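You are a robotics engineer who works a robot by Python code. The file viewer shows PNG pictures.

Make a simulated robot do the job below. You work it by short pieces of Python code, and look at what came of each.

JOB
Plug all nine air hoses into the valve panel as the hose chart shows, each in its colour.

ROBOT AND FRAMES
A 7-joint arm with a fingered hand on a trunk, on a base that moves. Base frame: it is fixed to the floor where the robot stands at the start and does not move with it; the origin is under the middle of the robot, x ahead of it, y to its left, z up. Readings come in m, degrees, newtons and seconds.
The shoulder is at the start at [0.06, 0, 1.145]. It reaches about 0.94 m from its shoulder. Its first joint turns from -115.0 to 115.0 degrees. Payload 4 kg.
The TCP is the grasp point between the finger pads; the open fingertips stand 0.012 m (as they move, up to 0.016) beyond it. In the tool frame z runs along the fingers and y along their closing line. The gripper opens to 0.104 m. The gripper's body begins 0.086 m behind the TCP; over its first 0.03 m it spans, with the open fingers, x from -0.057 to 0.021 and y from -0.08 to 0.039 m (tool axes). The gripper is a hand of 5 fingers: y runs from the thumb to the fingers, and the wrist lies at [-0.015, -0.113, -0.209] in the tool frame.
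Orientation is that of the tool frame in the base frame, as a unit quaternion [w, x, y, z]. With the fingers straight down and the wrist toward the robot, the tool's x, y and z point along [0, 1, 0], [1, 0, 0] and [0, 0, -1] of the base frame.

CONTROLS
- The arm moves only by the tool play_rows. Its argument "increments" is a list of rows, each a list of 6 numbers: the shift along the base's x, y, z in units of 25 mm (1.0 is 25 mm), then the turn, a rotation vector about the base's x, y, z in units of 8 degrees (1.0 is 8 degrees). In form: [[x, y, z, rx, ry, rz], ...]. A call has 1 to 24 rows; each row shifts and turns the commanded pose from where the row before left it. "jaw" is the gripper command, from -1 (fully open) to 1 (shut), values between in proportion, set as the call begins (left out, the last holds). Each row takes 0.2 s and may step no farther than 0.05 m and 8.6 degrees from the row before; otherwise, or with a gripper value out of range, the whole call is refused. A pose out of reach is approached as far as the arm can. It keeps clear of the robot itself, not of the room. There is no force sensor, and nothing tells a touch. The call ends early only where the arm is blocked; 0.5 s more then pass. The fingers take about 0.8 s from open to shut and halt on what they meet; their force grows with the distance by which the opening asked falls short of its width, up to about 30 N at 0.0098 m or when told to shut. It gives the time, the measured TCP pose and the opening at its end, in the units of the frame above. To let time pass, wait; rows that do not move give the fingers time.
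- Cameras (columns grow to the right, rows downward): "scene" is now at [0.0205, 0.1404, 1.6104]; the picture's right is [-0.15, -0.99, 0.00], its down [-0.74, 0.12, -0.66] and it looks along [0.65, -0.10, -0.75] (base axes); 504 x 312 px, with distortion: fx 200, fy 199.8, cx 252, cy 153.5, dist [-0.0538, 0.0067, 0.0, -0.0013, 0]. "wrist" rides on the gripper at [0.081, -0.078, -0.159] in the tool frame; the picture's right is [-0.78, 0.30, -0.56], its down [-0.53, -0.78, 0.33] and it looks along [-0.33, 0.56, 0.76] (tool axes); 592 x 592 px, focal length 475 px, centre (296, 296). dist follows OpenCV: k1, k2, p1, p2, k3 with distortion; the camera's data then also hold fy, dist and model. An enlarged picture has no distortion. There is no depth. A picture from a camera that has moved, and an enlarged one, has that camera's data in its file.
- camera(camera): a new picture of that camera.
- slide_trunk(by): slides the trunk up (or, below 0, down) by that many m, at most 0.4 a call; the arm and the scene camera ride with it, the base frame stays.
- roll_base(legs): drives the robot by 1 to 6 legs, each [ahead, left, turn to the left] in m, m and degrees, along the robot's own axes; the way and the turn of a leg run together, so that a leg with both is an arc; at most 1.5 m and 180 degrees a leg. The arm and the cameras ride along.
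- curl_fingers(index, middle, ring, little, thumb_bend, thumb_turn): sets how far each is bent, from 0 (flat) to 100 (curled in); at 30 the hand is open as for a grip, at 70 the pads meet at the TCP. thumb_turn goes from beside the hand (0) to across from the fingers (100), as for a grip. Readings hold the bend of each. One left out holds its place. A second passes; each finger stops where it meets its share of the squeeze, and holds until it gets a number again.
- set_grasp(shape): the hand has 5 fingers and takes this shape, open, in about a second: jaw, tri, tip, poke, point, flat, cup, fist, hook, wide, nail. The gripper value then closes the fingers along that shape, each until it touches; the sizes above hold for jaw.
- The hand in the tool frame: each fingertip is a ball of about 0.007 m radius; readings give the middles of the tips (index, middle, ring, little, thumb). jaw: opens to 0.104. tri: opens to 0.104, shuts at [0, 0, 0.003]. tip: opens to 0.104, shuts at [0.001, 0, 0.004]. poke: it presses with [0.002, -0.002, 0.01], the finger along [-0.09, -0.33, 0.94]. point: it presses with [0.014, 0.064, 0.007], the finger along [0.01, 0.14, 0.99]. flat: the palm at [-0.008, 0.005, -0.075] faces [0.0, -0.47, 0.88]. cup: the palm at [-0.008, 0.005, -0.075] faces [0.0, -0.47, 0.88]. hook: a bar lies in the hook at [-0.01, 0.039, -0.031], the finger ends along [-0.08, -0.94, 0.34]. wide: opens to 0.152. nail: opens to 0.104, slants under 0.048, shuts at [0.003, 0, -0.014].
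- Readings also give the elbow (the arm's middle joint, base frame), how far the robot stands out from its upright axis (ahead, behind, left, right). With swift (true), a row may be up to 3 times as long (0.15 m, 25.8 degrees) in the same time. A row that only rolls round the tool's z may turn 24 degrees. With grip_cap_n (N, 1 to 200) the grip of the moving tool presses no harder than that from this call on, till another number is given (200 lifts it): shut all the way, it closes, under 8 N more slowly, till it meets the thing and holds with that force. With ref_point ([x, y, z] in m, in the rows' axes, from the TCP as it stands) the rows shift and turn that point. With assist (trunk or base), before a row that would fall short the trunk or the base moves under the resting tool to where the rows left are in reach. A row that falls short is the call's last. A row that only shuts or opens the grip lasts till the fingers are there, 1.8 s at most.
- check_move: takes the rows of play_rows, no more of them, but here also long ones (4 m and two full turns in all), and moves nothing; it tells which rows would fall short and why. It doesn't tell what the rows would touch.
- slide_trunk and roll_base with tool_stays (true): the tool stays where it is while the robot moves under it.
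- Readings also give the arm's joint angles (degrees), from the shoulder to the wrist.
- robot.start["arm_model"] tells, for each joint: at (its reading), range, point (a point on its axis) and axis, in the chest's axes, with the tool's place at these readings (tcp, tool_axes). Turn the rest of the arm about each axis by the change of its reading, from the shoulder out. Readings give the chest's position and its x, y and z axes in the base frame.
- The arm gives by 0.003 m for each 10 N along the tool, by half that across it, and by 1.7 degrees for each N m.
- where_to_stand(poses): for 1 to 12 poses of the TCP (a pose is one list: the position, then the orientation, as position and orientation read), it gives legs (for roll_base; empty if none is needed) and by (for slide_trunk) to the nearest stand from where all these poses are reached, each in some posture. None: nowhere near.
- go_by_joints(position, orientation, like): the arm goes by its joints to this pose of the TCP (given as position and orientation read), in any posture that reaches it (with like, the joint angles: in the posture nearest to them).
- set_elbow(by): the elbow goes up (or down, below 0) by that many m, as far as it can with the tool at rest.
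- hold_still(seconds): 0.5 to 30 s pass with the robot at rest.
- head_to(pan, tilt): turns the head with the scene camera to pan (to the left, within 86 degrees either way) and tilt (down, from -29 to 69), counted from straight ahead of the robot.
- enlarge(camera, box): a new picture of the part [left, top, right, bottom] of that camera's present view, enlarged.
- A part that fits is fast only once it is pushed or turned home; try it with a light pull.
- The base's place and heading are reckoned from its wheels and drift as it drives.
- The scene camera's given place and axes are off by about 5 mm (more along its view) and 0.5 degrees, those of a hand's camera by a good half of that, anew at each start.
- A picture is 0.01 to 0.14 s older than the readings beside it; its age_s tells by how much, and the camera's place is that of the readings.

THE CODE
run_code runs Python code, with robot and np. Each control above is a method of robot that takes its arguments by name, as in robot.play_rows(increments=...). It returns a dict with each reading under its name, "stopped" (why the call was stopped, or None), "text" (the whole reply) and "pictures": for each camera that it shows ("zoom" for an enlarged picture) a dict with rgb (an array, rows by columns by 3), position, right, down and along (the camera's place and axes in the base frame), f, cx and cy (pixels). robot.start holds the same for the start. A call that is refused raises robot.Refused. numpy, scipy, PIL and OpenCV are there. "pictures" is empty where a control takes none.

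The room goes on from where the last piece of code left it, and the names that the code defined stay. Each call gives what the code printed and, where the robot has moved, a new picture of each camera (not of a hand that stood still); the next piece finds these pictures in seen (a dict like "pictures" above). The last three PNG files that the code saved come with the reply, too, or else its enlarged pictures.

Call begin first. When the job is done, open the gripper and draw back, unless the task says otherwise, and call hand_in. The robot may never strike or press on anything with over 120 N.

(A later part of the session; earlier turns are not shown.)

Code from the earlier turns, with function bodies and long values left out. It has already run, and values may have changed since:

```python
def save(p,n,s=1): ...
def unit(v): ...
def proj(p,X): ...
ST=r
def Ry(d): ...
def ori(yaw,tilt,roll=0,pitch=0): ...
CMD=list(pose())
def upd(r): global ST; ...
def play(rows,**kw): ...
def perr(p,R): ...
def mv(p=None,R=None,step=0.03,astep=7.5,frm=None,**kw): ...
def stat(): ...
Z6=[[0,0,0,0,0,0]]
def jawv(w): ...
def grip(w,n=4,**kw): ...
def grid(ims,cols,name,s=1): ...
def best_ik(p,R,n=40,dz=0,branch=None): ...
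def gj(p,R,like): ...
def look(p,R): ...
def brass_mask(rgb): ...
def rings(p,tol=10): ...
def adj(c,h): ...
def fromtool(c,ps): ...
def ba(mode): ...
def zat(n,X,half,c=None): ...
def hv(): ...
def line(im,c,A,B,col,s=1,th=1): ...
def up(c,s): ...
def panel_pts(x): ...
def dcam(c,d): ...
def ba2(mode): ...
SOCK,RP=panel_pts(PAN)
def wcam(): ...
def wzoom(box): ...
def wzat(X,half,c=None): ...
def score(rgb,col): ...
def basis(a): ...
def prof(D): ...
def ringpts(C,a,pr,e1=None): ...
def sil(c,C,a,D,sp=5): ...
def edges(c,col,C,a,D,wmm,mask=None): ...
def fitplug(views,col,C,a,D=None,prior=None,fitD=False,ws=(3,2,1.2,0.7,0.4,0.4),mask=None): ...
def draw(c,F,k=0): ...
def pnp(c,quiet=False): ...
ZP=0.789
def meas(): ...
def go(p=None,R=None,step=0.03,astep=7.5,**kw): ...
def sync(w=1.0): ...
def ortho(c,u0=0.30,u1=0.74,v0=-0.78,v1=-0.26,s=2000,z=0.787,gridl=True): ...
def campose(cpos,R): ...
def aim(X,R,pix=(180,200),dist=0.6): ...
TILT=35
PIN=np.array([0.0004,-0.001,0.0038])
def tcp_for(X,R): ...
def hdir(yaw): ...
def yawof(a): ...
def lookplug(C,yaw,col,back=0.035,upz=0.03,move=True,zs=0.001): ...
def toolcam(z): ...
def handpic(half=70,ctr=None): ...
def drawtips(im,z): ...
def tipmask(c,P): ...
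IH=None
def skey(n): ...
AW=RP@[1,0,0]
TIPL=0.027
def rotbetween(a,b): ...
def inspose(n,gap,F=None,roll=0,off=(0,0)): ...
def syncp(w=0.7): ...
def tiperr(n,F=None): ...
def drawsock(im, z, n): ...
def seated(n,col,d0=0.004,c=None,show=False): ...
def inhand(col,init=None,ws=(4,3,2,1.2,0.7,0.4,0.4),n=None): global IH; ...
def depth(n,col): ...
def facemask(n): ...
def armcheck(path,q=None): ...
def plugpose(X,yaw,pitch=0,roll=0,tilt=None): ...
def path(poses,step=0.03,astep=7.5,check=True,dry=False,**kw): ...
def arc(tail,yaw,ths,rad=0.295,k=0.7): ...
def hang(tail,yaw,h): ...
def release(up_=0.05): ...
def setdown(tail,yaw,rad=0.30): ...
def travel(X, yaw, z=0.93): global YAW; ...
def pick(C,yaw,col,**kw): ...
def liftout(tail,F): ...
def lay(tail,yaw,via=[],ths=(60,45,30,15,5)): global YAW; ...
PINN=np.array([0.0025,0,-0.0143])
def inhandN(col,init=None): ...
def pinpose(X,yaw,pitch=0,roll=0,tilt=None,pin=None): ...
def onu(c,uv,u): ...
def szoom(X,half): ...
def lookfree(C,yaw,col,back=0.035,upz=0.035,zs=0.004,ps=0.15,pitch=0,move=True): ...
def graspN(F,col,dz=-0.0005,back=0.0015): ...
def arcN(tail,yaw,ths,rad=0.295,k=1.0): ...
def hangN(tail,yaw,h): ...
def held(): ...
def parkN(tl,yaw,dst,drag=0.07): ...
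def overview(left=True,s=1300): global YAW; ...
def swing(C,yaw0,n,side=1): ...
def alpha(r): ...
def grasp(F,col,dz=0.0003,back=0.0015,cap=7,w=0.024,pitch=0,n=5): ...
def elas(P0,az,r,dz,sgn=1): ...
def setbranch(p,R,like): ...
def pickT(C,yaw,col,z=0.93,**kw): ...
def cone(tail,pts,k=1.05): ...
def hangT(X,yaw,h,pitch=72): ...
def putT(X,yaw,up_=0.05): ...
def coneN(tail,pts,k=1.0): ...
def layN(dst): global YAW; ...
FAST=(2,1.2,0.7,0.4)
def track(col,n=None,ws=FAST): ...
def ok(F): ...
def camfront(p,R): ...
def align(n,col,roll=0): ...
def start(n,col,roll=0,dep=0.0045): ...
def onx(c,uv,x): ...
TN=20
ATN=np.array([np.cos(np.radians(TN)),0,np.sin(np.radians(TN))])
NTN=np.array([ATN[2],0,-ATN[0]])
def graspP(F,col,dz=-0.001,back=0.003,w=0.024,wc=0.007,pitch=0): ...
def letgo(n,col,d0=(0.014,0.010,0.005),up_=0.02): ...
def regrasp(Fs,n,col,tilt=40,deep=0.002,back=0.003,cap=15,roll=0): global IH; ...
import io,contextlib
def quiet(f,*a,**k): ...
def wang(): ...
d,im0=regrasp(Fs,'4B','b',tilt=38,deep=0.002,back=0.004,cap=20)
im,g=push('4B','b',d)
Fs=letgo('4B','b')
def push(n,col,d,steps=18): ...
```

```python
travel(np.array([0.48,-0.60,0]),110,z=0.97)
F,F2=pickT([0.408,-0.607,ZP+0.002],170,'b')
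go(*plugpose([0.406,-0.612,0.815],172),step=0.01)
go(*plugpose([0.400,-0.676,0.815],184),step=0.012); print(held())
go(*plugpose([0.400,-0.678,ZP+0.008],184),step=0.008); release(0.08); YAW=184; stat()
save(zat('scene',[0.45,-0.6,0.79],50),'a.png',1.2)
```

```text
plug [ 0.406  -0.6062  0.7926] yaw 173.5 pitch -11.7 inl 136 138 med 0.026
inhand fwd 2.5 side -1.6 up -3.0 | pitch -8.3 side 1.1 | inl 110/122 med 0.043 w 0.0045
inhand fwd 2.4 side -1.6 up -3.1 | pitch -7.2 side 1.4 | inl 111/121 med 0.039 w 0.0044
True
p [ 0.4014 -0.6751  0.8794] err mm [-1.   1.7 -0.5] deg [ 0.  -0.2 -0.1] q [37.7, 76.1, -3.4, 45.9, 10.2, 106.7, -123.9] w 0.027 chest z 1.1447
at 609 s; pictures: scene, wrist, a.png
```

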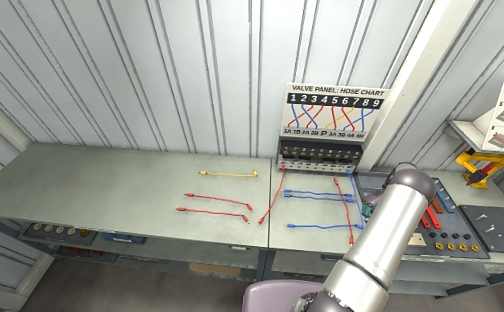

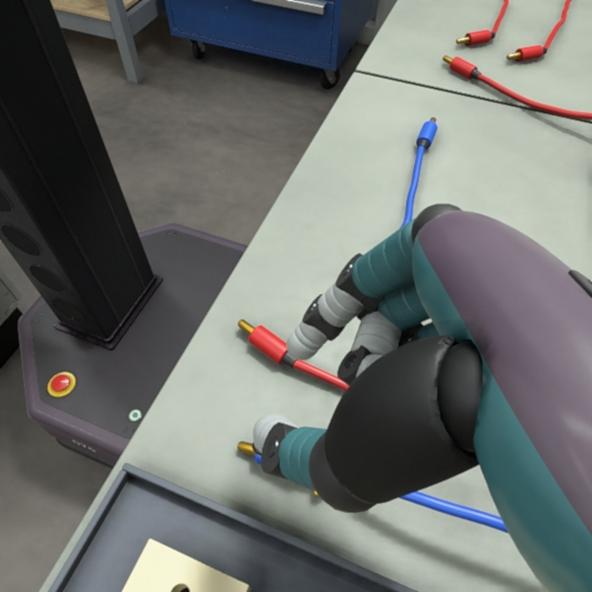

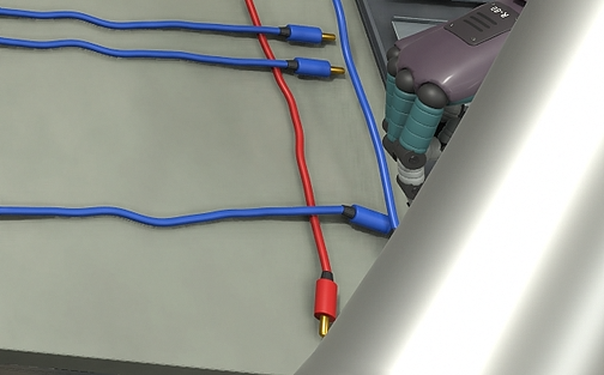

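```python
def graspN(F,col,dz=-0.0005,back=0.003,yaw=None,w=0.025):
    R=ori(F['yaw'] if yaw is None else yaw,TN); G=F['C']-F['a']*back; G[2]=max(G[2],ZP-0.0005)
    if abs(ST['grip_width']-w)>0.002: grip(w,n=2)
    go(G+[0,0,0.02]-R@PINN,R); go(G+[0,0,dz]-R@PINN,R,step=0.007)
    r=upd(robot.play_rows(increments=Z6*5,jaw=1,grip_cap_n=5))
    return inhandN(col,(PINN+ATN*back,ATN))
def pickN(C,yaw,col,z=0.93,**kw):
    C=np.array([C[0],C[1],C[2] if len(C)>2 else ZP])
    travel(C-hdir(yaw)*0.035,yaw,z=z)
    if ST['shape']!='nail': upd(robot.set_grasp(shape='nail'))
    grip(0.025,n=3,grip_cap_n=200); sync()
    F=lookfree(C,yaw,col,zs=0.002)
    if not(F['inl']>0.8*F['n'] and F['inl']>70 and abs(F['C'][2]-C[2])<0.005): save(F['im'],'a.png'); raise Exception('bad fit')
    F1=graspN(F,col,**kw)
    go(CMD[0]+[0,0,0.016],step=0.008); F2=inhandN(col,(F1['C'],F1['a']))
    assert held() and F2['inl']>90
    return F,F2
def layN(dst,tip=False):
    global YAW
    dst=np.array([dst[0],dst[1],ZP])
    path([hangN(dst,90,0.375)],step=0.025); upd(robot.hold_still(seconds=0.7))
    if not held(): print('LOST'); return False
    path([hangN(dst,90,0.337)]+coneN(dst,[(90,64,0.342),(90,44,0.34),(90,24,0.338),(90,6,0.338)]),step=0.025); YAW=90
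    if not held(): print('LOST'); return False
    go(*pinpose(dst+[0,0.338,0.003],90,pitch=-4),step=0.01)
    grip(0.026,n=3); go(CMD[0]+[0,0,0.015],step=0.008); go(CMD[0]+[0,0,0.08]); return True
travel(np.array([0.46,-0.5,0]),120,z=0.95)
F,F2=pickN([0.409,-0.364],90,'b'); stat(); grid([F['im'],F2['im']],2,'a.png',0.5)
go(*pinpose([0.415,-0.325,0.83],90,pitch=8),step=0.01)
tl=np.array([0.425,-0.615,ZP])
path(arcN(tl,90,(20,35,50,62),rad=0.303)+[hangN(tl+[0.01,0.07,0],90,0.335),hangN(tl+[0.01,0.07,0],90,0.385)],step=0.025); assert held()
print(layN([0.59,-0.22]))
```

```text
plug [ 0.4081 -0.3621  0.7894] yaw 88.4 pitch -0.7 inl 142 144 med 0.018
nail fwd 3.1 side -1.9 up 0.9 pitch 1.6 side -5.2 inl 141/154 w 0.0085
nail fwd 3.0 side -1.8 up 1.1 pitch 3.1 side -5.3 inl 141/154 w 0.0084
p [ 0.4085 -0.363   0.7897] err mm [ 0.4 -0.4 -1. ] deg [-0.2  0.1  0.2] q [9.5, 58.8, -5.7, 128.7, 144.4, 50.1, -149.4] w 0.0084 chest z 1.1468
True
at 646 s; pictures: scene, wrist, a.png
```

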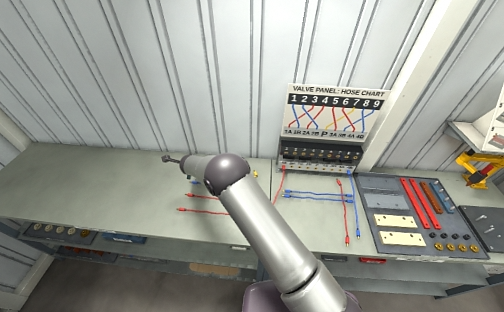

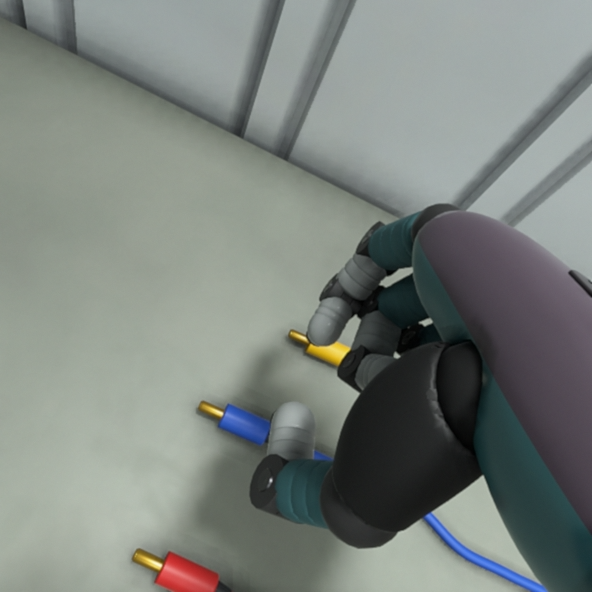

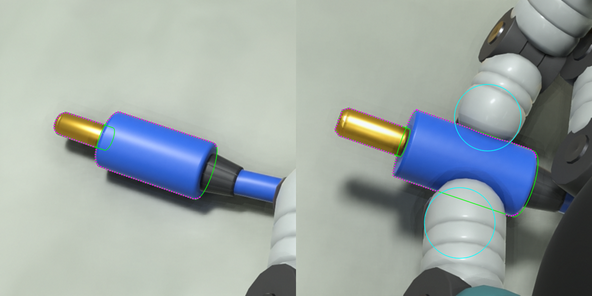

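```python
upd(robot.set_grasp(shape='tip')); grip(0.021,n=3,grip_cap_n=200); YAW=90
C=np.array([0.561,-0.353,ZP]); travel(C-hdir(90)*0.035,90); sync(); stat()
F=lookfree(C,90,'b',zs=0.002); assert F['inl']>90 and abs(F['C'][0]-0.561)<0.008
F['C']=F['C']+[-0.0012,0,0]
F1=grasp(F,'b',w=0.021); assert held()
go(CMD[0]+[0,0,0.005])
path([plugpose([0.50,-0.352,ZP+0.006],100),plugpose([0.43,-0.335,ZP+0.006],112),plugpose([0.385,-0.315,ZP+0.005],118)],step=0.015); print(held()); release(0.08); YAW=118
F,F2=pickN([0.590,-0.353],90,'b')
path([pinpose([0.53,-0.345,ZP+0.012],100),pinpose([0.465,-0.31,ZP+0.012],112)],step=0.015); go(*pinpose([0.465,-0.308,ZP+0.003],112,pitch=-3),step=0.008); print(held())
grip(0.026,n=3); go(CMD[0]+[0,0,0.015],step=0.008); go(CMD[0]+[0,0,0.08]); YAW=112
z=overview(s=1000)
```

```text
p [ 0.5623 -0.3915  0.93  ] err mm [ 0.1 -0.1 -1.1] deg [ 0.1 -0.   0.1] q [12.0, 45.2, -10.1, 104.1, 94.7, 45.4, -86.9] w 0.021 chest z 1.1458
plug [ 0.5594 -0.3486  0.7894] yaw 88.6 pitch -0.5 inl 143 144 med 0.023
inhand fwd 1.5 side 0.6 up -0.8 | pitch 0.0 side -3.4 | inl 125/141 med 0.034 w 0.0083
True
Traceback (most recent call last):
  File "code75", line 13, in pickN
    F=lookfree(C,yaw,col,zs=0.002)
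  File "code52", line 19, in lookfree
    F=fitplug([z],col,C0,a0,prior=pr,ws=(4,3,2,1.2,0.7,0.4,0.4))
  File "code22", line 75, in fitplug
    s=least_squares(f,np.zeros(5+(6+3*nv if fitD else 0)),diff_step=None,max_nfev=25); r=f(s.x,True)
  File "code22", line 71, in f
    r=np.concatenate(r)
ValueError: need at least one array to concatenate
at 674 s; pictures: scene, wrist, 858_zoom.png, 864_zoom.png, 876_zoom.png
```

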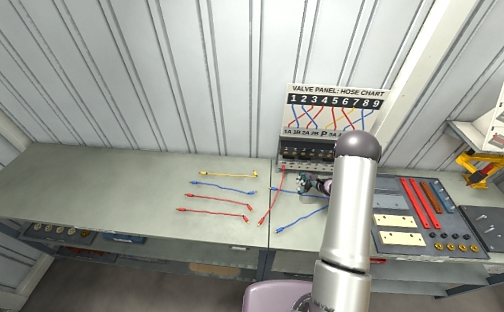

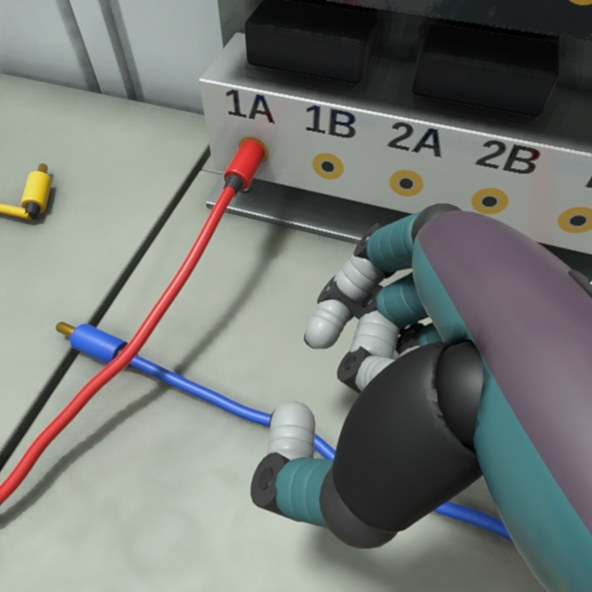

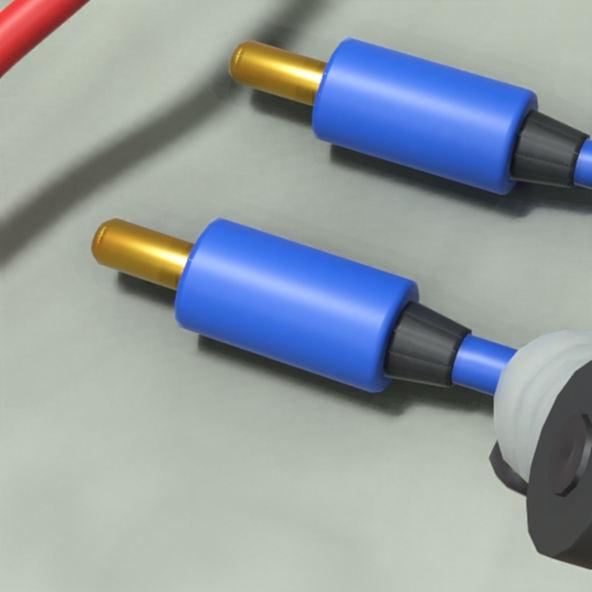

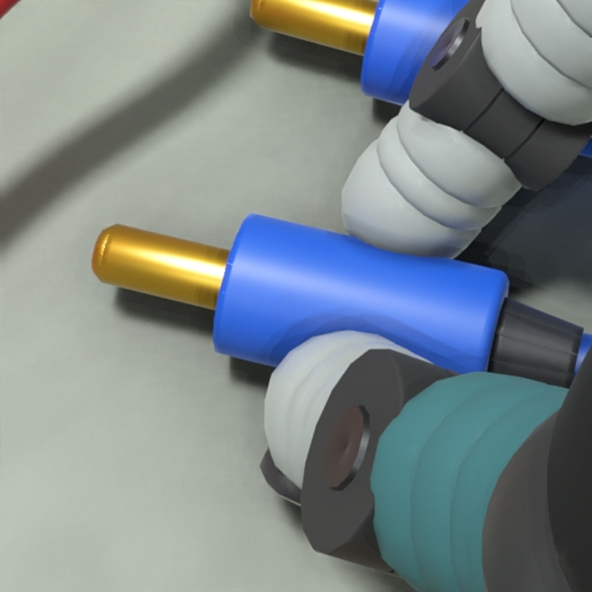

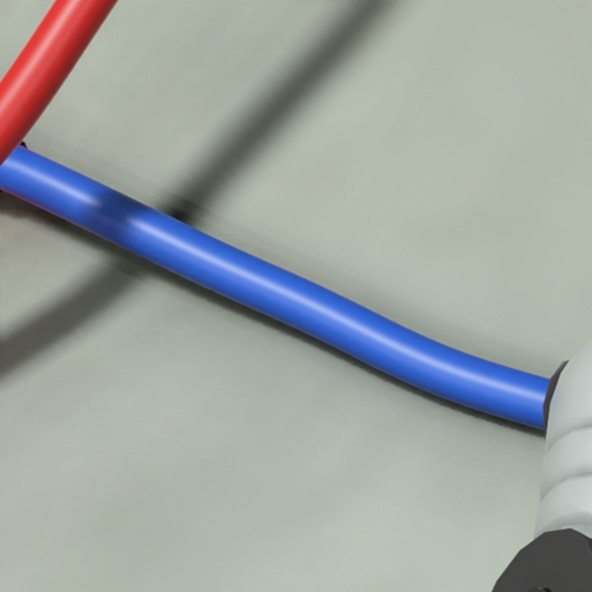

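```python
YAW=90; z=overview(s=1100)
```

```text
at 678 s; pictures: scene, wrist, a.png
```

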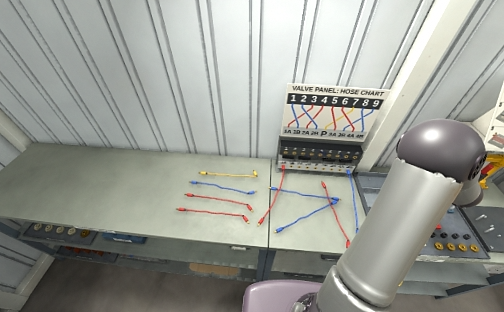

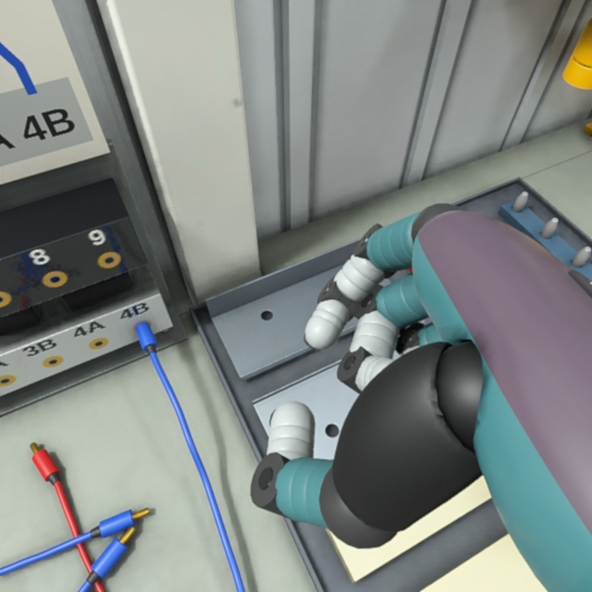

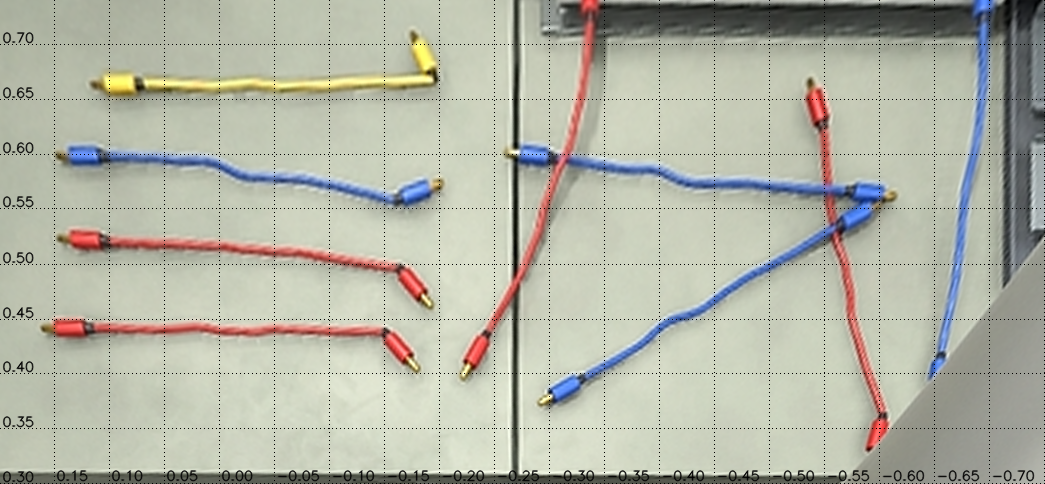

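```python
setbranch(*plugpose([0.45,-0.42,0.97],100),[45,45,25,115,-80,-30,60]); YAW=100
F,F2=pickN([0.385,-0.318],120,'b'); stat()
tl=np.array([0.545,-0.578,ZP]); az=yawof(F['C']-tl); print(az)
path(coneN(tl,[(az,12,0.298),(az,28,0.295),(az-3,45,0.293),(az-10,60,0.298),(100,72,0.315)])+[hangN(tl+[-0.01,0.03,0],95,0.345),hangN(tl+[-0.02,0.04,0],95,0.39)],step=0.025); assert held()
print(layN([0.375,-0.17])); stat()
z=overview(s=1000)
```

```text
plug [ 0.3865 -0.3142  0.7893] yaw 119.9 pitch -0.8 inl 142 143 med 0.017
nail fwd 3.6 side -1.6 up 0.2 pitch 0.6 side -2.5 inl 143/154 w 0.0075
nail fwd 3.7 side -1.4 up -0.3 pitch 1.3 side -2.4 inl 142/152 w 0.0075
p [ 0.3867 -0.3133  0.7896] err mm [ 0.   1.4 -0.9] deg [0.3 0.1 0.2] q [68.3, 87.1, 54.3, 122.9, -117.2, 17.7, 42.4] w 0.0075 chest z 1.1458
121.00803107090515
True
p [0.3763 0.1699 0.8728] err mm [1.3 0.3 0.2] deg [-0.1 -0.   0.3] q [-50.8, 59.0, 22.8, 83.5, 90.2, -41.6, -43.5] w 0.0251 chest z 1.1453
at 723 s; pictures: scene, wrist, a.png
```

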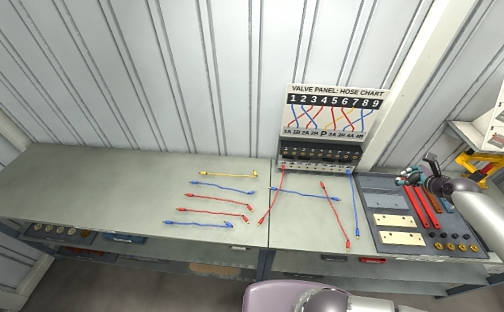

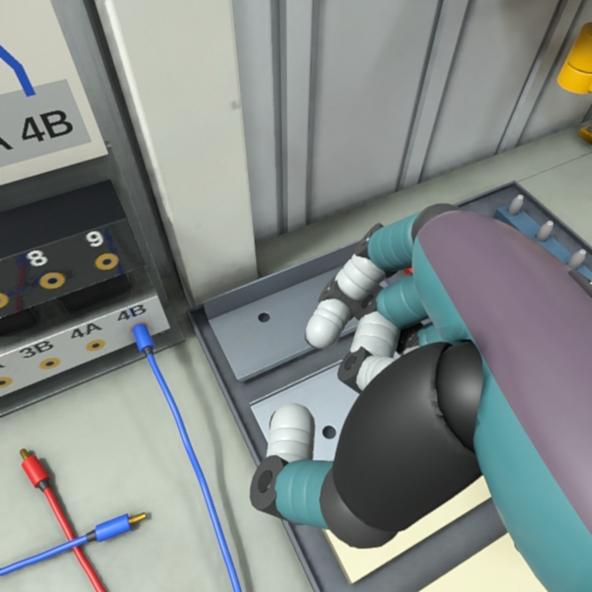

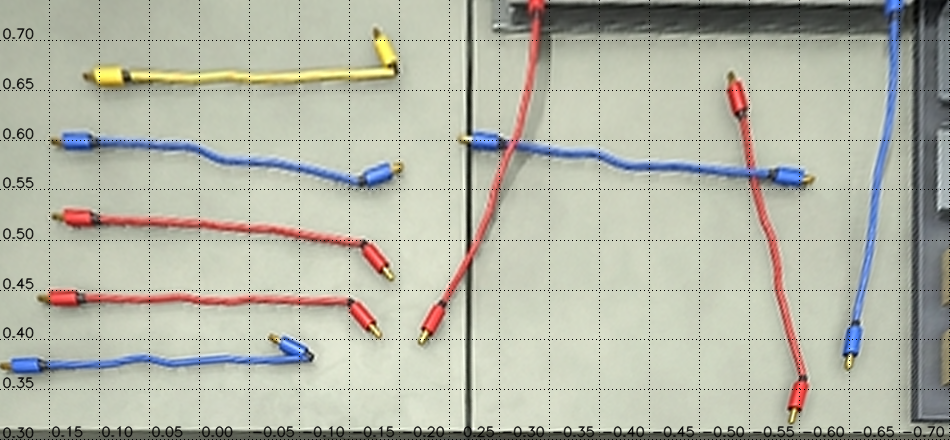

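```python
setbranch(*plugpose([0.53,-0.60,0.95],90),[55,55,20,95,-90,-25,80]); YAW=90
C=np.array([0.563,-0.59,ZP+0.001]); R=ori(85,TILT)
go(*pinpose(C-hdir(85)*0.04+[0,0,0.045],85,tilt=30)); grip(0.025,n=3,grip_cap_n=200)
F=lookfree(C,-95,'b',zs=0.002,move=False); save(F['im'],'a.png',0.6); assert F['inl']>90
Fr=dict(C=F['C'],a=-F['a'],yaw=F['yaw']+180)
R=ori(Fr['yaw'],15); G=F['C'].copy(); G[2]=max(G[2],ZP-0.0005)
go(G+[0,0,0.02]-R@PINN,R); go(G+[0,0,-0.0005]-R@PINN,R,step=0.007)
upd(robot.play_rows(increments=Z6*5,jaw=1,grip_cap_n=5)); go(CMD[0]+[0,0,0.024],step=0.008); print(ST['grip_width']); assert held()
path([pinpose([0.50,-0.575,0.82],78,tilt=15),pinpose([0.425,-0.528,0.815],72,tilt=15)],step=0.015); print(held())
go(*pinpose([0.425,-0.528,ZP+0.003],72,tilt=15),step=0.008); grip(0.026,n=3); go(CMD[0]+[0,0,0.015],step=0.008); go(CMD[0]+[0,0,0.08]); YAW=72; stat()
```

```text
plug [ 0.5621 -0.5867  0.7914] yaw -95.3 pitch -3.2 inl 144 153 med 0.023
0.0087
True
p [ 0.4264 -0.5264  0.8719] err mm [ 1.   0.4 -0.6] deg [0.2 0.4 0.3] q [93.3, 76.9, 67.3, 126.0, -126.3, 33.3, 76.8] w 0.0263 chest z 1.1444
at 742 s; pictures: scene, wrist, a.png
```

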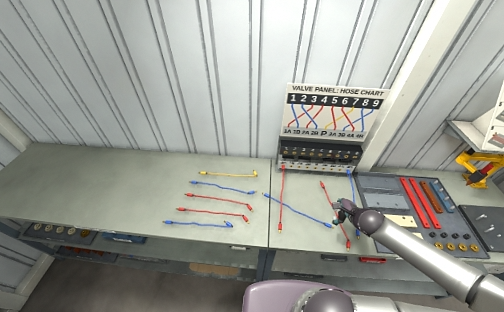

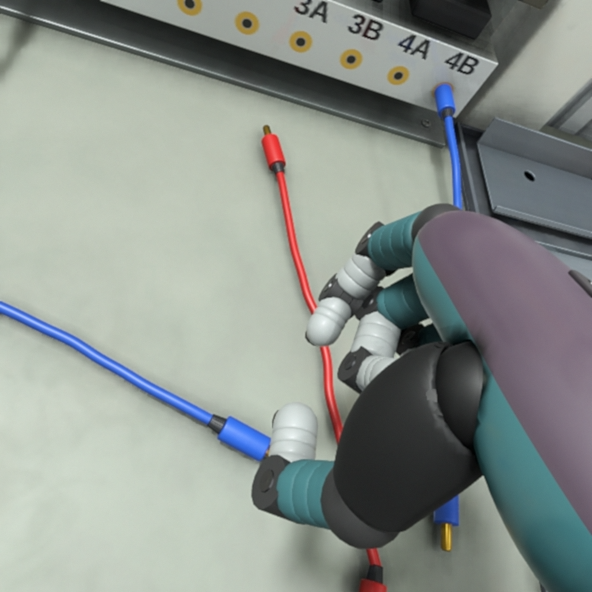

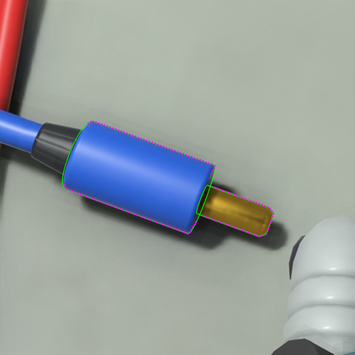

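```python
def trackN(col,n=None,ws=FAST,init=None):
    global IH
    z=handpic(80,PINN+ATN*0.008); C0,a0=init or (IH['C'],IH['a'])
    def msk(cc,P):
        uv=proj(cc,[C0+a0*0.0150,C0]); d=unit(uv[1]-uv[0]); return (P-uv[0])@d<0
    pr=lambda C_,a_:[(C_[1]+0.001)/0.003,a_[1]/0.25,((C_-PINN)@NTN)/0.004]
    F=None
    for w in (ws,(5,4,3,2,1.2,0.7,0.4)):
        try: G=fitplug([z],col,C0,a0,prior=pr,ws=w,mask=msk if n else None)
        except Exception: continue
        if F is None or G['inl']>F['inl']: F=G
        if F['inl']>0.8*max(F['n'],80): break
    if F is None: print('fit failed'); return dict(im=z['rgb'],inl=0,n=0,C=C0,a=a0,views=[z],up=-9,fwd=-9,pitch=0,side=0)
    d=(F['C']-PINN)*1000; a=F['a']; F.update(fwd=d@ATN,up=d@NTN,pitch=np.degrees(np.arctan2(a@NTN,a@ATN)),side=np.degrees(np.arcsin(a[1])))
    print('nail fwd %.1f side %.1f up %.1f | pitch %.1f side %.1f | inl %d/%d w %.4f'%(F['fwd'],d[1],F['up'],F['pitch'],F['side'],F['inl'],F['n'],ST['grip_width']))
    F['im']=draw(z,F); IH=F; return F
def insposeN(n,gap,roll=0,tmin=19,F=None):
    F=F or IH; teff=TN-F['pitch']; nose=max(0,tmin-teff)
    aw=RP@Ry(-nose)@[1,0,0]; R0=RP@ori(0,teff,roll,pitch=nose); R=rotbetween(R0@F['a'],aw)@R0
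    tip=SOCK[skey(n)]-AW*gap
    return tip-R@(F['C']+F['a']*TIPL),R
def alignN(n,col,roll=0,gaps=((0.025,0.7),(0.009,0.4))):
    for gap,w in gaps:
        go(*insposeN(n,gap,roll),step=0.012,astep=5); c,k,d=syncp(w); F=trackN(col); tiperr(n)
        if not ok(F): return False
    for it in range(3):
        p,R=insposeN(n,0.003,roll); assert camfront(p,R)<0.735
        go(p,R,step=0.006,astep=4); c,k,d=syncp(0.3); F=trackN(col); e=tiperr(n)
        if not ok(F): return False
        if np.hypot(e[1],e[2])<0.9: break
    return True
def startN(n,col,roll=0,dep=0.006):
    p,R=insposeN(n,-dep,roll); assert camfront(p,R)<0.741,'camera too close'
    go(p,R,step=0.002); F=trackN(col,n); c,p,R=meas()
    e=RP.T@(p+R@(F['C']+F['a']*TIPL)-SOCK[skey(n)])*1000; print('depth',e.round(1),'lag',((p-CMD[0])*1e3).round(1),'camfront',camfront(p,R))
    return e[0],drawsock(F['im'],F['views'][0],n)
setbranch(*plugpose([0.56,-0.55,0.97],15),[15,35,5,115,55,-35,20]); YAW=15
F,F2=pickN([0.645,-0.537],15,'r'); trackN('r',init=(F2['C'],F2['a']))
path([pinpose([0.645,-0.56,0.83],10,pitch=5),pinpose([0.65,-0.62,0.837],0)],step=0.015); trackN('r')
if alignN('4A','r',roll=-3):
    d,im=startN('4A','r',roll=-3); save(im,'a.png',0.7)
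stat()
```

```text
plug [ 0.6381 -0.5362  0.7878] yaw 16.2 pitch 0.2 inl 145 147 med 0.016
nail fwd 3.8 side -1.0 up 0.0 pitch -0.1 side 0.5 inl 152/155 w 0.0085
nail fwd 3.8 side -1.3 up 0.4 pitch 2.6 side 0.4 inl 144/155 w 0.0080
nail fwd 3.8 side -1.3 up 0.5 | pitch 2.3 side 0.5 | inl 144/156 w 0.0080
nail fwd 3.9 side -0.8 up -0.4 | pitch 3.0 side 1.6 | inl 149/151 w 0.0080
nail fwd 3.8 side -0.9 up -0.2 | pitch 3.4 side 1.5 | inl 149/152 w 0.0080
  tip rel socket u -25.4 v 0.2 z -0.0 | yaw 0.1 pitch 2.5
nail fwd 3.9 side -0.9 up -0.2 | pitch 3.8 side 1.7 | inl 150/153 w 0.0080
  tip rel socket u -8.8 v 0.3 z 0.6 | yaw -0.2 pitch 2.8
nail fwd 3.9 side -0.9 up -0.1 | pitch 4.7 side 1.7 | inl 146/149 w 0.0080
  tip rel socket u -2.9 v 0.0 z 0.3 | yaw 0.1 pitch 3.6
nail fwd 3.2 side -0.8 up -0.6 | pitch 4.0 side 1.1 | inl 96/96 w 0.0080
depth [ 3.7  0.9 -0.4] lag [-1.6  0.8  0.4] camfront 0.7297467339102414
p [ 0.6864 -0.6249  0.8211] err mm [-0.2  0.5 -0.3] deg [-0.5  0.2 -0.3] q [13.8, 70.0, 2.1, 67.3, 106.2, -37.5, -39.2] w 0.008 chest z 1.1447
at 763 s; pictures: scene, wrist, a.png
```

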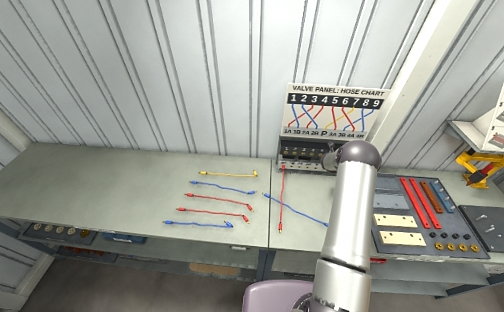

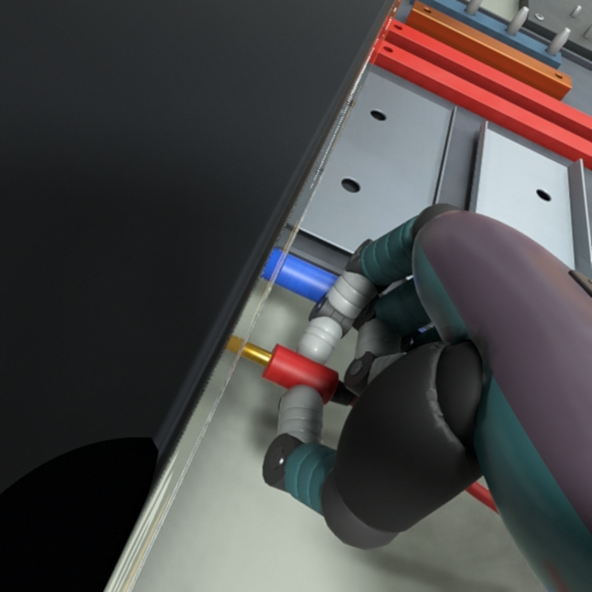

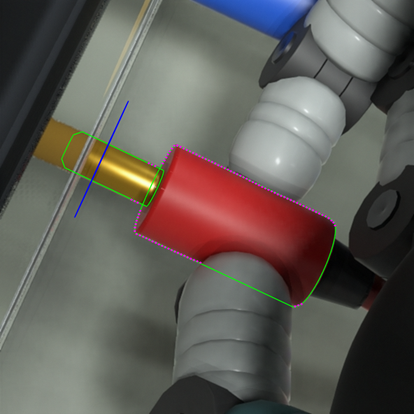

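```python
def handover(n,col):
    grip(0.023,n=3,grip_cap_n=200); sync(0.6)
    go(CMD[0]+[-0.006,0,0.016],step=0.008)
    S=SOCK[skey(n)]
    go(tcp_for(S+[-0.075,0,0.055],ori(0,35)),ori(0,35),step=0.02,astep=6)
    upd(robot.set_grasp(shape='tip')); grip(0.024,n=3)
    go(tcp_for(S+[-0.072,0,0.022],ori(0,35)),ori(0,35),step=0.02)
    return seated(n,col,[0.004,0.008])
def finish(n,col,Fs,cap=20,tilt=38):
    (d,im0),log=quiet(regrasp,Fs,n,col,tilt=tilt,deep=0.002,back=0.004,cap=cap); print(log.splitlines()[-2:])
    im,g=push(n,col,d); Fs=letgo(n,col); return Fs,[im0,im,Fs['im']]
Fs=handover('4A','r'); assert 2<Fs['depth']<9 and Fs['inl']>80
Fs,ims=finish('4A','r',Fs); grid(ims,3,'a.png',0.55)
```

```text
4A depth 3.1 v 0.1 z 0.4 yaw -2.2 pitch 9.5 inl 137/137
['inhand fwd 4.6 side 1.6 up 2.7 | pitch -3.6 side -4.5 | inl 89/91 med 0.024 w 0.0099', '  depth 3.2 (v 1.1 z 0.3) arm lag [-0.2  0.4 -0.2]']
SLIPPING
3.8/0.7[f4.4 u3.0] 4.2/1.6[f4.1 u3.1] 4.6/2.6[f4.0 u2.8] 8.1/0.7[f4.0 u3.3] 9.0/1.0[f3.8 u3.2] 9.2/2.1[f3.5 u3.2] 9.1/3.1[f3.0 u2.6] 8.8/4.5[f2.6 u2.6] 9.4/4.9[f2.1 u2.6] 9.4/6.2[f1.9 u2.6] 10.0/7.0[f1.8 u2.8] 10.0/6.2[f-0.5 u2.4] 10.5/6.5[f-1.2 u2.3] 9.7/6.8[f-3.2 u2.4]
4A depth 9.6 v 0.1 z 0.0 yaw 1.7 pitch 1.2 inl 110/110
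at 792 s; pictures: scene, wrist, a.png
```

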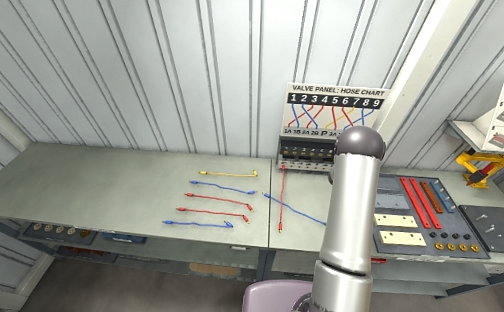

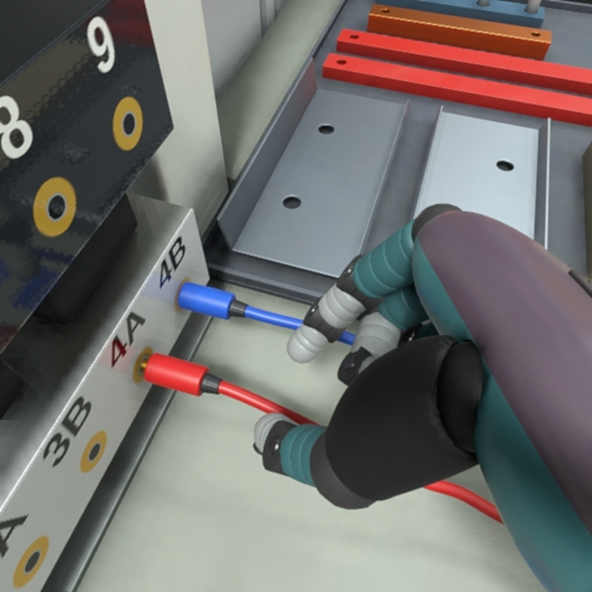

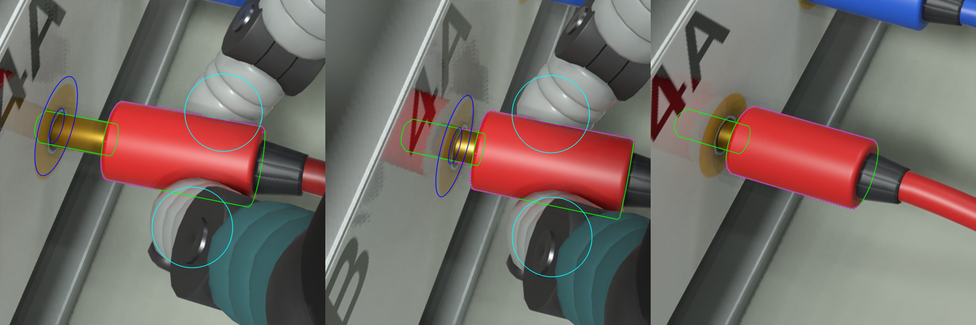

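```python
def regrasp(Fs,n,col,tilt=38,deep=0.0015,back=0.004,cap=20,roll=0,ycen=0.0015):
    global IH
    C=Fs['C']; a=Fs['a']; pt=np.degrees(np.arcsin(a[2])); yw=yawof(a)
    if Fs['depth']>6: pt=0; yw=yawof(AW)
    R=ori(yw,tilt,roll=roll,pitch=pt); nup=ori(yw,0,roll=roll,pitch=pt)@[0,0,-1.]
    G=C-a*back-nup*deep-R[:,1]*ycen
    go(tcp_for(G+[-0.004,0,0]+nup*0.02,R),R); sync(0.3); go(tcp_for(G,R),R,step=0.007)
    upd(robot.play_rows(increments=Z6*5,jaw=1,grip_cap_n=cap))
    IH=dict(C=PIN+R.T@(C-G),a=R.T@a); F=track(col,n,ws=(3,2,1.2,0.7,0.4))
    if Fs['depth']<=6:
        Q=rotbetween(a,AW); S=SOCK[skey(n)]
        go(S+Q@(CMD[0]-S),Q@CMD[1],step=0.002,astep=3)
    return depth(n,col)
def wiggle(rv=0.0015,rz=0.0012):
    p,R=CMD; pts=[(rv,0),(rv*0.7,-rz*0.7),(0,-rz),(-rv*0.7,-rz*0.7),(-rv,0),(-rv*0.7,rz*0.7),(0,rz),(rv*0.7,rz*0.7),(rv*0.5,0),(0,0)]
    path([(p+RP@[0,a,b],R) for a,b in pts])
def push(n,col,d,steps=24):
    hist=[d]; im=None; p0=meas()[1]-CMD[0]; log=[]; good=False; lag=0; nw=0; f0=IH['fwd']
    for k in range(steps):
        if lag>0.0032 and d<12.6 and (nw==0 or (nw==1 and lag>0.005)):
            wiggle(*((0.0013,0.001) if nw==0 else (0.0023,0.0016))); nw+=1; tag='w'
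        else: go(CMD[0]+AW*0.0015); nw=0 if lag<0.005 else nw; tag=''
        (d,im),_=quiet(depth,n,col); hist.append(d); lag=-(meas()[1]-CMD[0]-p0)@AW
        log.append('%s%.1f/%.1f[f%.1f u%.1f s%.0f]'%(tag,d,lag*1e3,IH['fwd'],IH['up'],IH['side']))
        if not held() or IH['up']<-1.5 or IH['up']>5 or IH['fwd']<-1.5 or IH['inl']<35: print('SLIPPING'); break
        if d>13.0 and hist[-2]>12.6 and lag>0.004: good=True; break
        if lag>0.008: print('lag limit'); good=d>12.6; break
    print(' '.join(log))
    lag=max(0,-(meas()[1]-CMD[0]-p0)@AW)
    go(CMD[0]-AW*(lag+(0.0008 if good else 0)),step=0.003)   # unload, then a light pull
    return im,good
def finish(n,col,Fs,**kw):
    (d,im0),log=quiet(regrasp,Fs,n,col,**kw); print(log.splitlines()[-2:])
    im,g=push(n,col,d); Fs=letgo(n,col); return Fs,[im0,im,Fs['im']]
Fs,ims=finish('4A','r',Fs); grid(ims,3,'a.png',0.5)
```

```text
['inhand fwd 4.2 side 1.2 up 1.1 | pitch -2.2 side -2.4 | inl 79/88 med 0.030 w 0.0071', '  depth 9.7 (v 0.7 z -0.7) arm lag [-0.1  0.3 -0.3]']
9.6/1.0[f3.7 u1.0 s-3] 10.4/1.6[f3.5 u0.7 s-3] 10.4/2.8[f3.2 u0.9 s-3] 9.9/4.2[f2.7 u0.7 s-4] w10.1/4.2[f2.9 u0.8 s-4] 10.1/5.5[f2.7 u0.9 s-4] w14.4/2.2[f3.7 u1.2 s-3] 14.6/3.5[f3.7 u1.2 s-3] 14.0/5.2[f3.2 u1.1 s-3]
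4A depth 13.8 v 0.2 z 0.1 yaw 1.4 pitch 0.4 inl 88/88
at 809 s; pictures: scene, wrist, a.png
```

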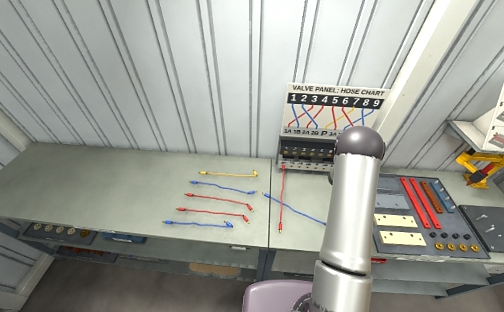

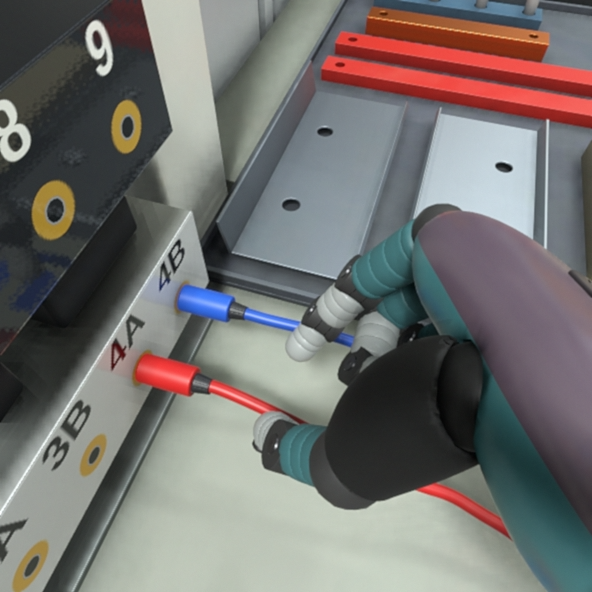

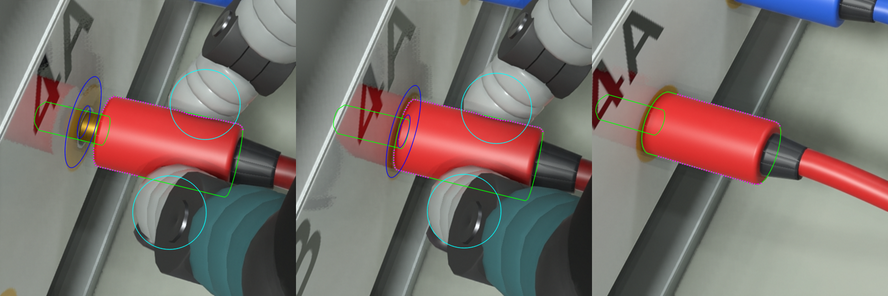

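```python
YAW=0; z=overview(s=1000)
for yw in (-108,):
    for b in (1,-1):
        S=best_ik(*pinpose([0.425,-0.528,0.79],yw),n=20,branch=b); print(b,[q.round(0) for q in S[:2]])
```

```text
1 [array([-15.,  82., -44.,  76.,  32.,  78., 172.]), array([-15.,  82., -44.,  76.,  32.,  78., 172.])]
-1 [array([ 33.,  77.,  34.,  76., 135., -84.,  40.]), array([ -23.,   92.,  -61.,   76., -130.,  -87.,  -18.])]
at 812 s; pictures: scene, wrist, a.png
```

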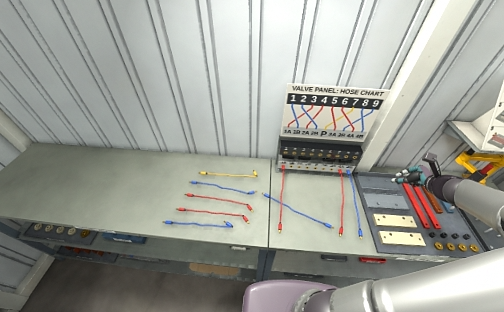

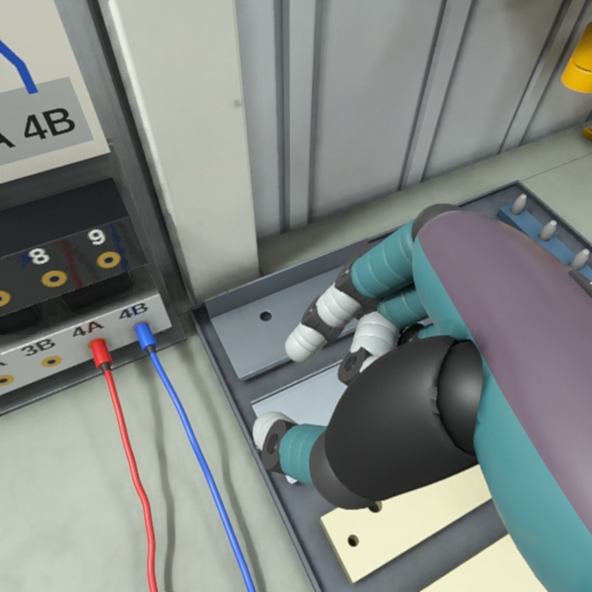

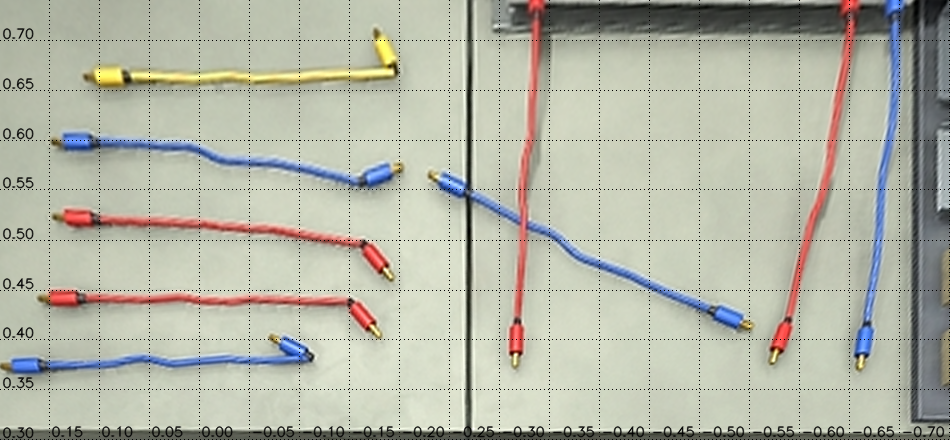

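```python
setbranch(*plugpose([0.45,-0.52,0.97],-30),[10,35,10,115,105,-55,20]); YAW=-30
F,F2=pickN([0.421,-0.528],-110,'b'); trackN('b',init=(F2['C'],F2['a'])); stat()
path([pinpose([0.412,-0.55,0.825],-110),pinpose([0.385,-0.63,0.84],-110)],step=0.012)
z=zat('scene',[0.48,-0.42,0.80],70); save(z,'a.png',1.0)
hd=np.array([0.505,-0.35,ZP])
def sw(X,yaw,pitch): return pinpose(X,yaw,pitch=pitch)
P=[sw([0.405,-0.595,0.92],-105,10),sw([0.435,-0.53,1.01],-95,22),sw([0.47,-0.44,1.085],-80,30),sw([0.49,-0.39,1.13],-70,30),sw([0.49,-0.39,1.17],-65,30)]
path(P,dry=True)
```

```text
plug [ 0.4234 -0.5263  0.7886] yaw -112.9 pitch -0.4 inl 143 145 med 0.016
nail fwd 3.3 side -1.6 up 0.9 pitch 0.8 side -2.1 inl 155/156 w 0.0086
nail fwd 3.3 side -1.5 up 0.6 pitch 2.4 side -2.3 inl 145/148 w 0.0085
nail fwd 3.3 side -1.5 up 0.6 | pitch 2.6 side -2.4 | inl 145/149 w 0.0085
p [ 0.4238 -0.5266  0.789 ] err mm [ 0.3 -0.8 -0.8] deg [ 0.1 -0.1 -0. ] q [30.0, 73.3, 27.5, 76.4, 145.1, -81.3, 38.9] w 0.0085 chest z 1.1468
every row is in reach
fingertips at the last pose, as now bent (base frame): [[0.621, 0.049, 1.17], [0.588, 0.077, 1.189], [0.574, 0.085, 1.181], [0.564, 0.089, 1.176], [0.629, 0.073, 1.171]] 7
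at 832 s; pictures: scene, wrist, a.png
```

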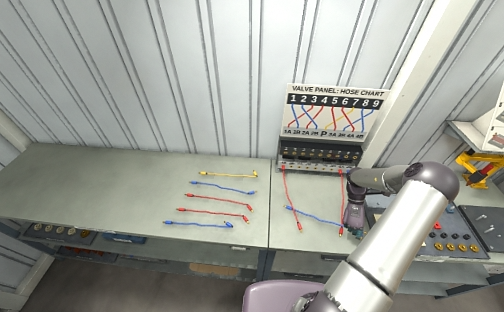

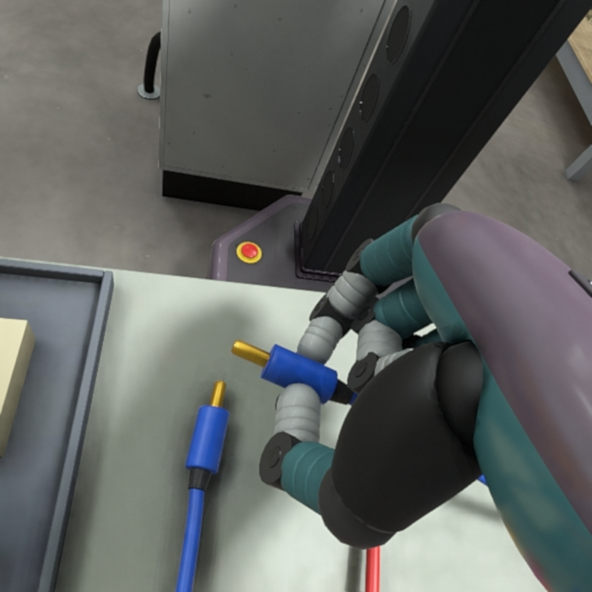

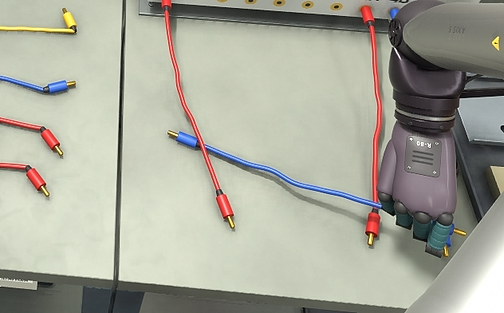

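```python
ims=[]
path(P[:2],step=0.015); ims.append(zat('scene',[0.48,-0.40,0.82],60))
path(P[2:4],step=0.015); upd(robot.hold_still(seconds=0.5)); ims.append(zat('scene',[0.48,-0.40,0.82],60)); trackN('b'); YAW=-70
grid(ims,2,'a.png',1.0)
```

```text
nail fwd 4.4 side -1.6 up -1.0 | pitch 31.4 side 1.3 | inl 132/139 w 0.0081
at 841 s; pictures: scene, wrist, a.png
```

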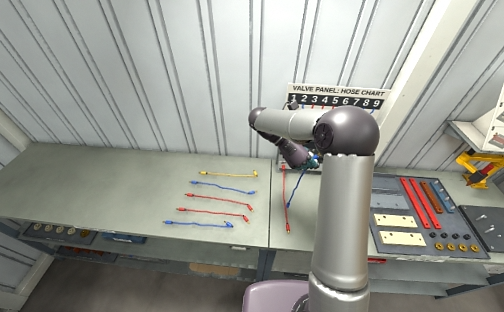

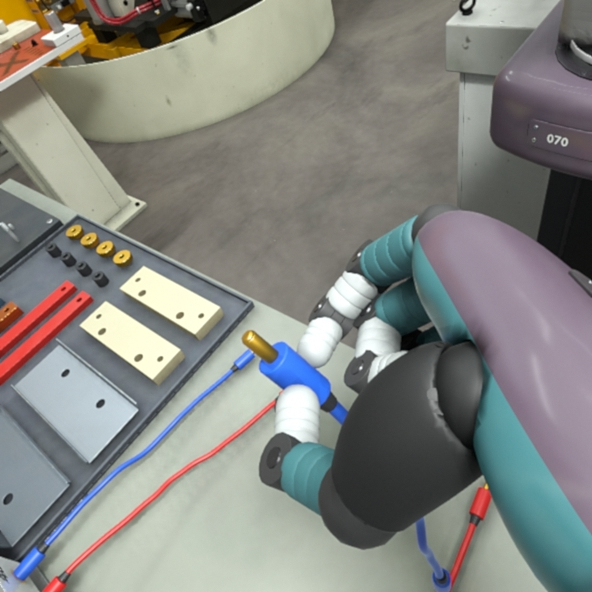

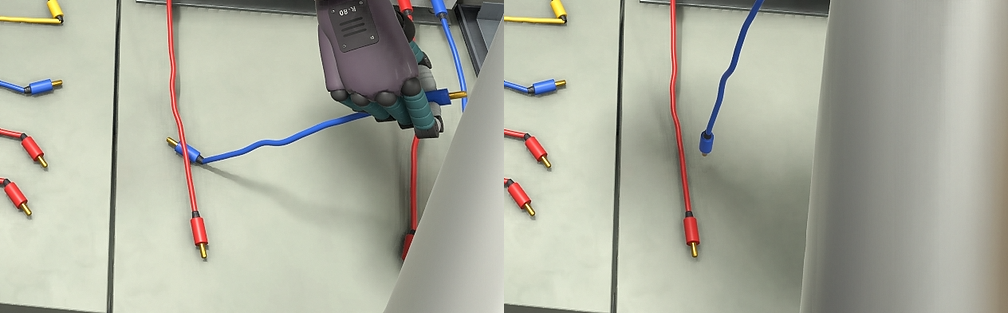

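```python
tp=np.array([0.385,-0.525,ZP])
P=[sw([0.47,-0.43,1.17],-65,45),sw([0.42,-0.52,1.165],-55,45)]
P2=[sw([0.425,-0.525,1.122],-50,45),sw([0.50,-0.525,1.09],-35,35),sw([0.58,-0.525,1.0],-18,20),sw([0.63,-0.52,0.90],-5,10),sw([0.652,-0.515,0.83],0,5)]
path(P+P2,dry=True)
path(P,step=0.02); upd(robot.hold_still(seconds=1.0)); path(P2,step=0.02); YAW=0; trackN('b'); stat()
go(*pinpose([0.653,-0.515,ZP+0.003],0,pitch=0),step=0.008); grip(0.026,n=3); go(CMD[0]+[-0.005,0,0.015],step=0.008); go(CMD[0]+[-0.02,0,0.03])
F=lookfree(np.array([0.655,-0.515,ZP]),0,'b',zs=0.002); save(F['im'],'a.png',0.5)
```

```text
every row is in reach
fingertips at the last pose, as now bent (base frame): [[0.836, 0.077, 0.829], [0.807, 0.067, 0.861], [0.792, 0.057, 0.861], [0.783, 0.047, 0.861], [0.819, 0.094, 0.831]] 10
nail fwd 4.2 side -1.4 up -4.0 | pitch 3.4 side -1.8 | inl 129/142 w 0.0072
p [ 0.6559 -0.5163  0.8162] err mm [ 0.1 -1.3  0.2] deg [ 0.2  0.3 -0.2] q [10.5, 65.4, 11.3, 82.2, 90.0, -42.9, -13.2] w 0.0072 chest z 1.1458
plug [ 0.6585 -0.5144  0.7885] yaw 1.2 pitch -0.0 inl 144 144 med 0.014
at 861 s; pictures: scene, wrist, a.png
```

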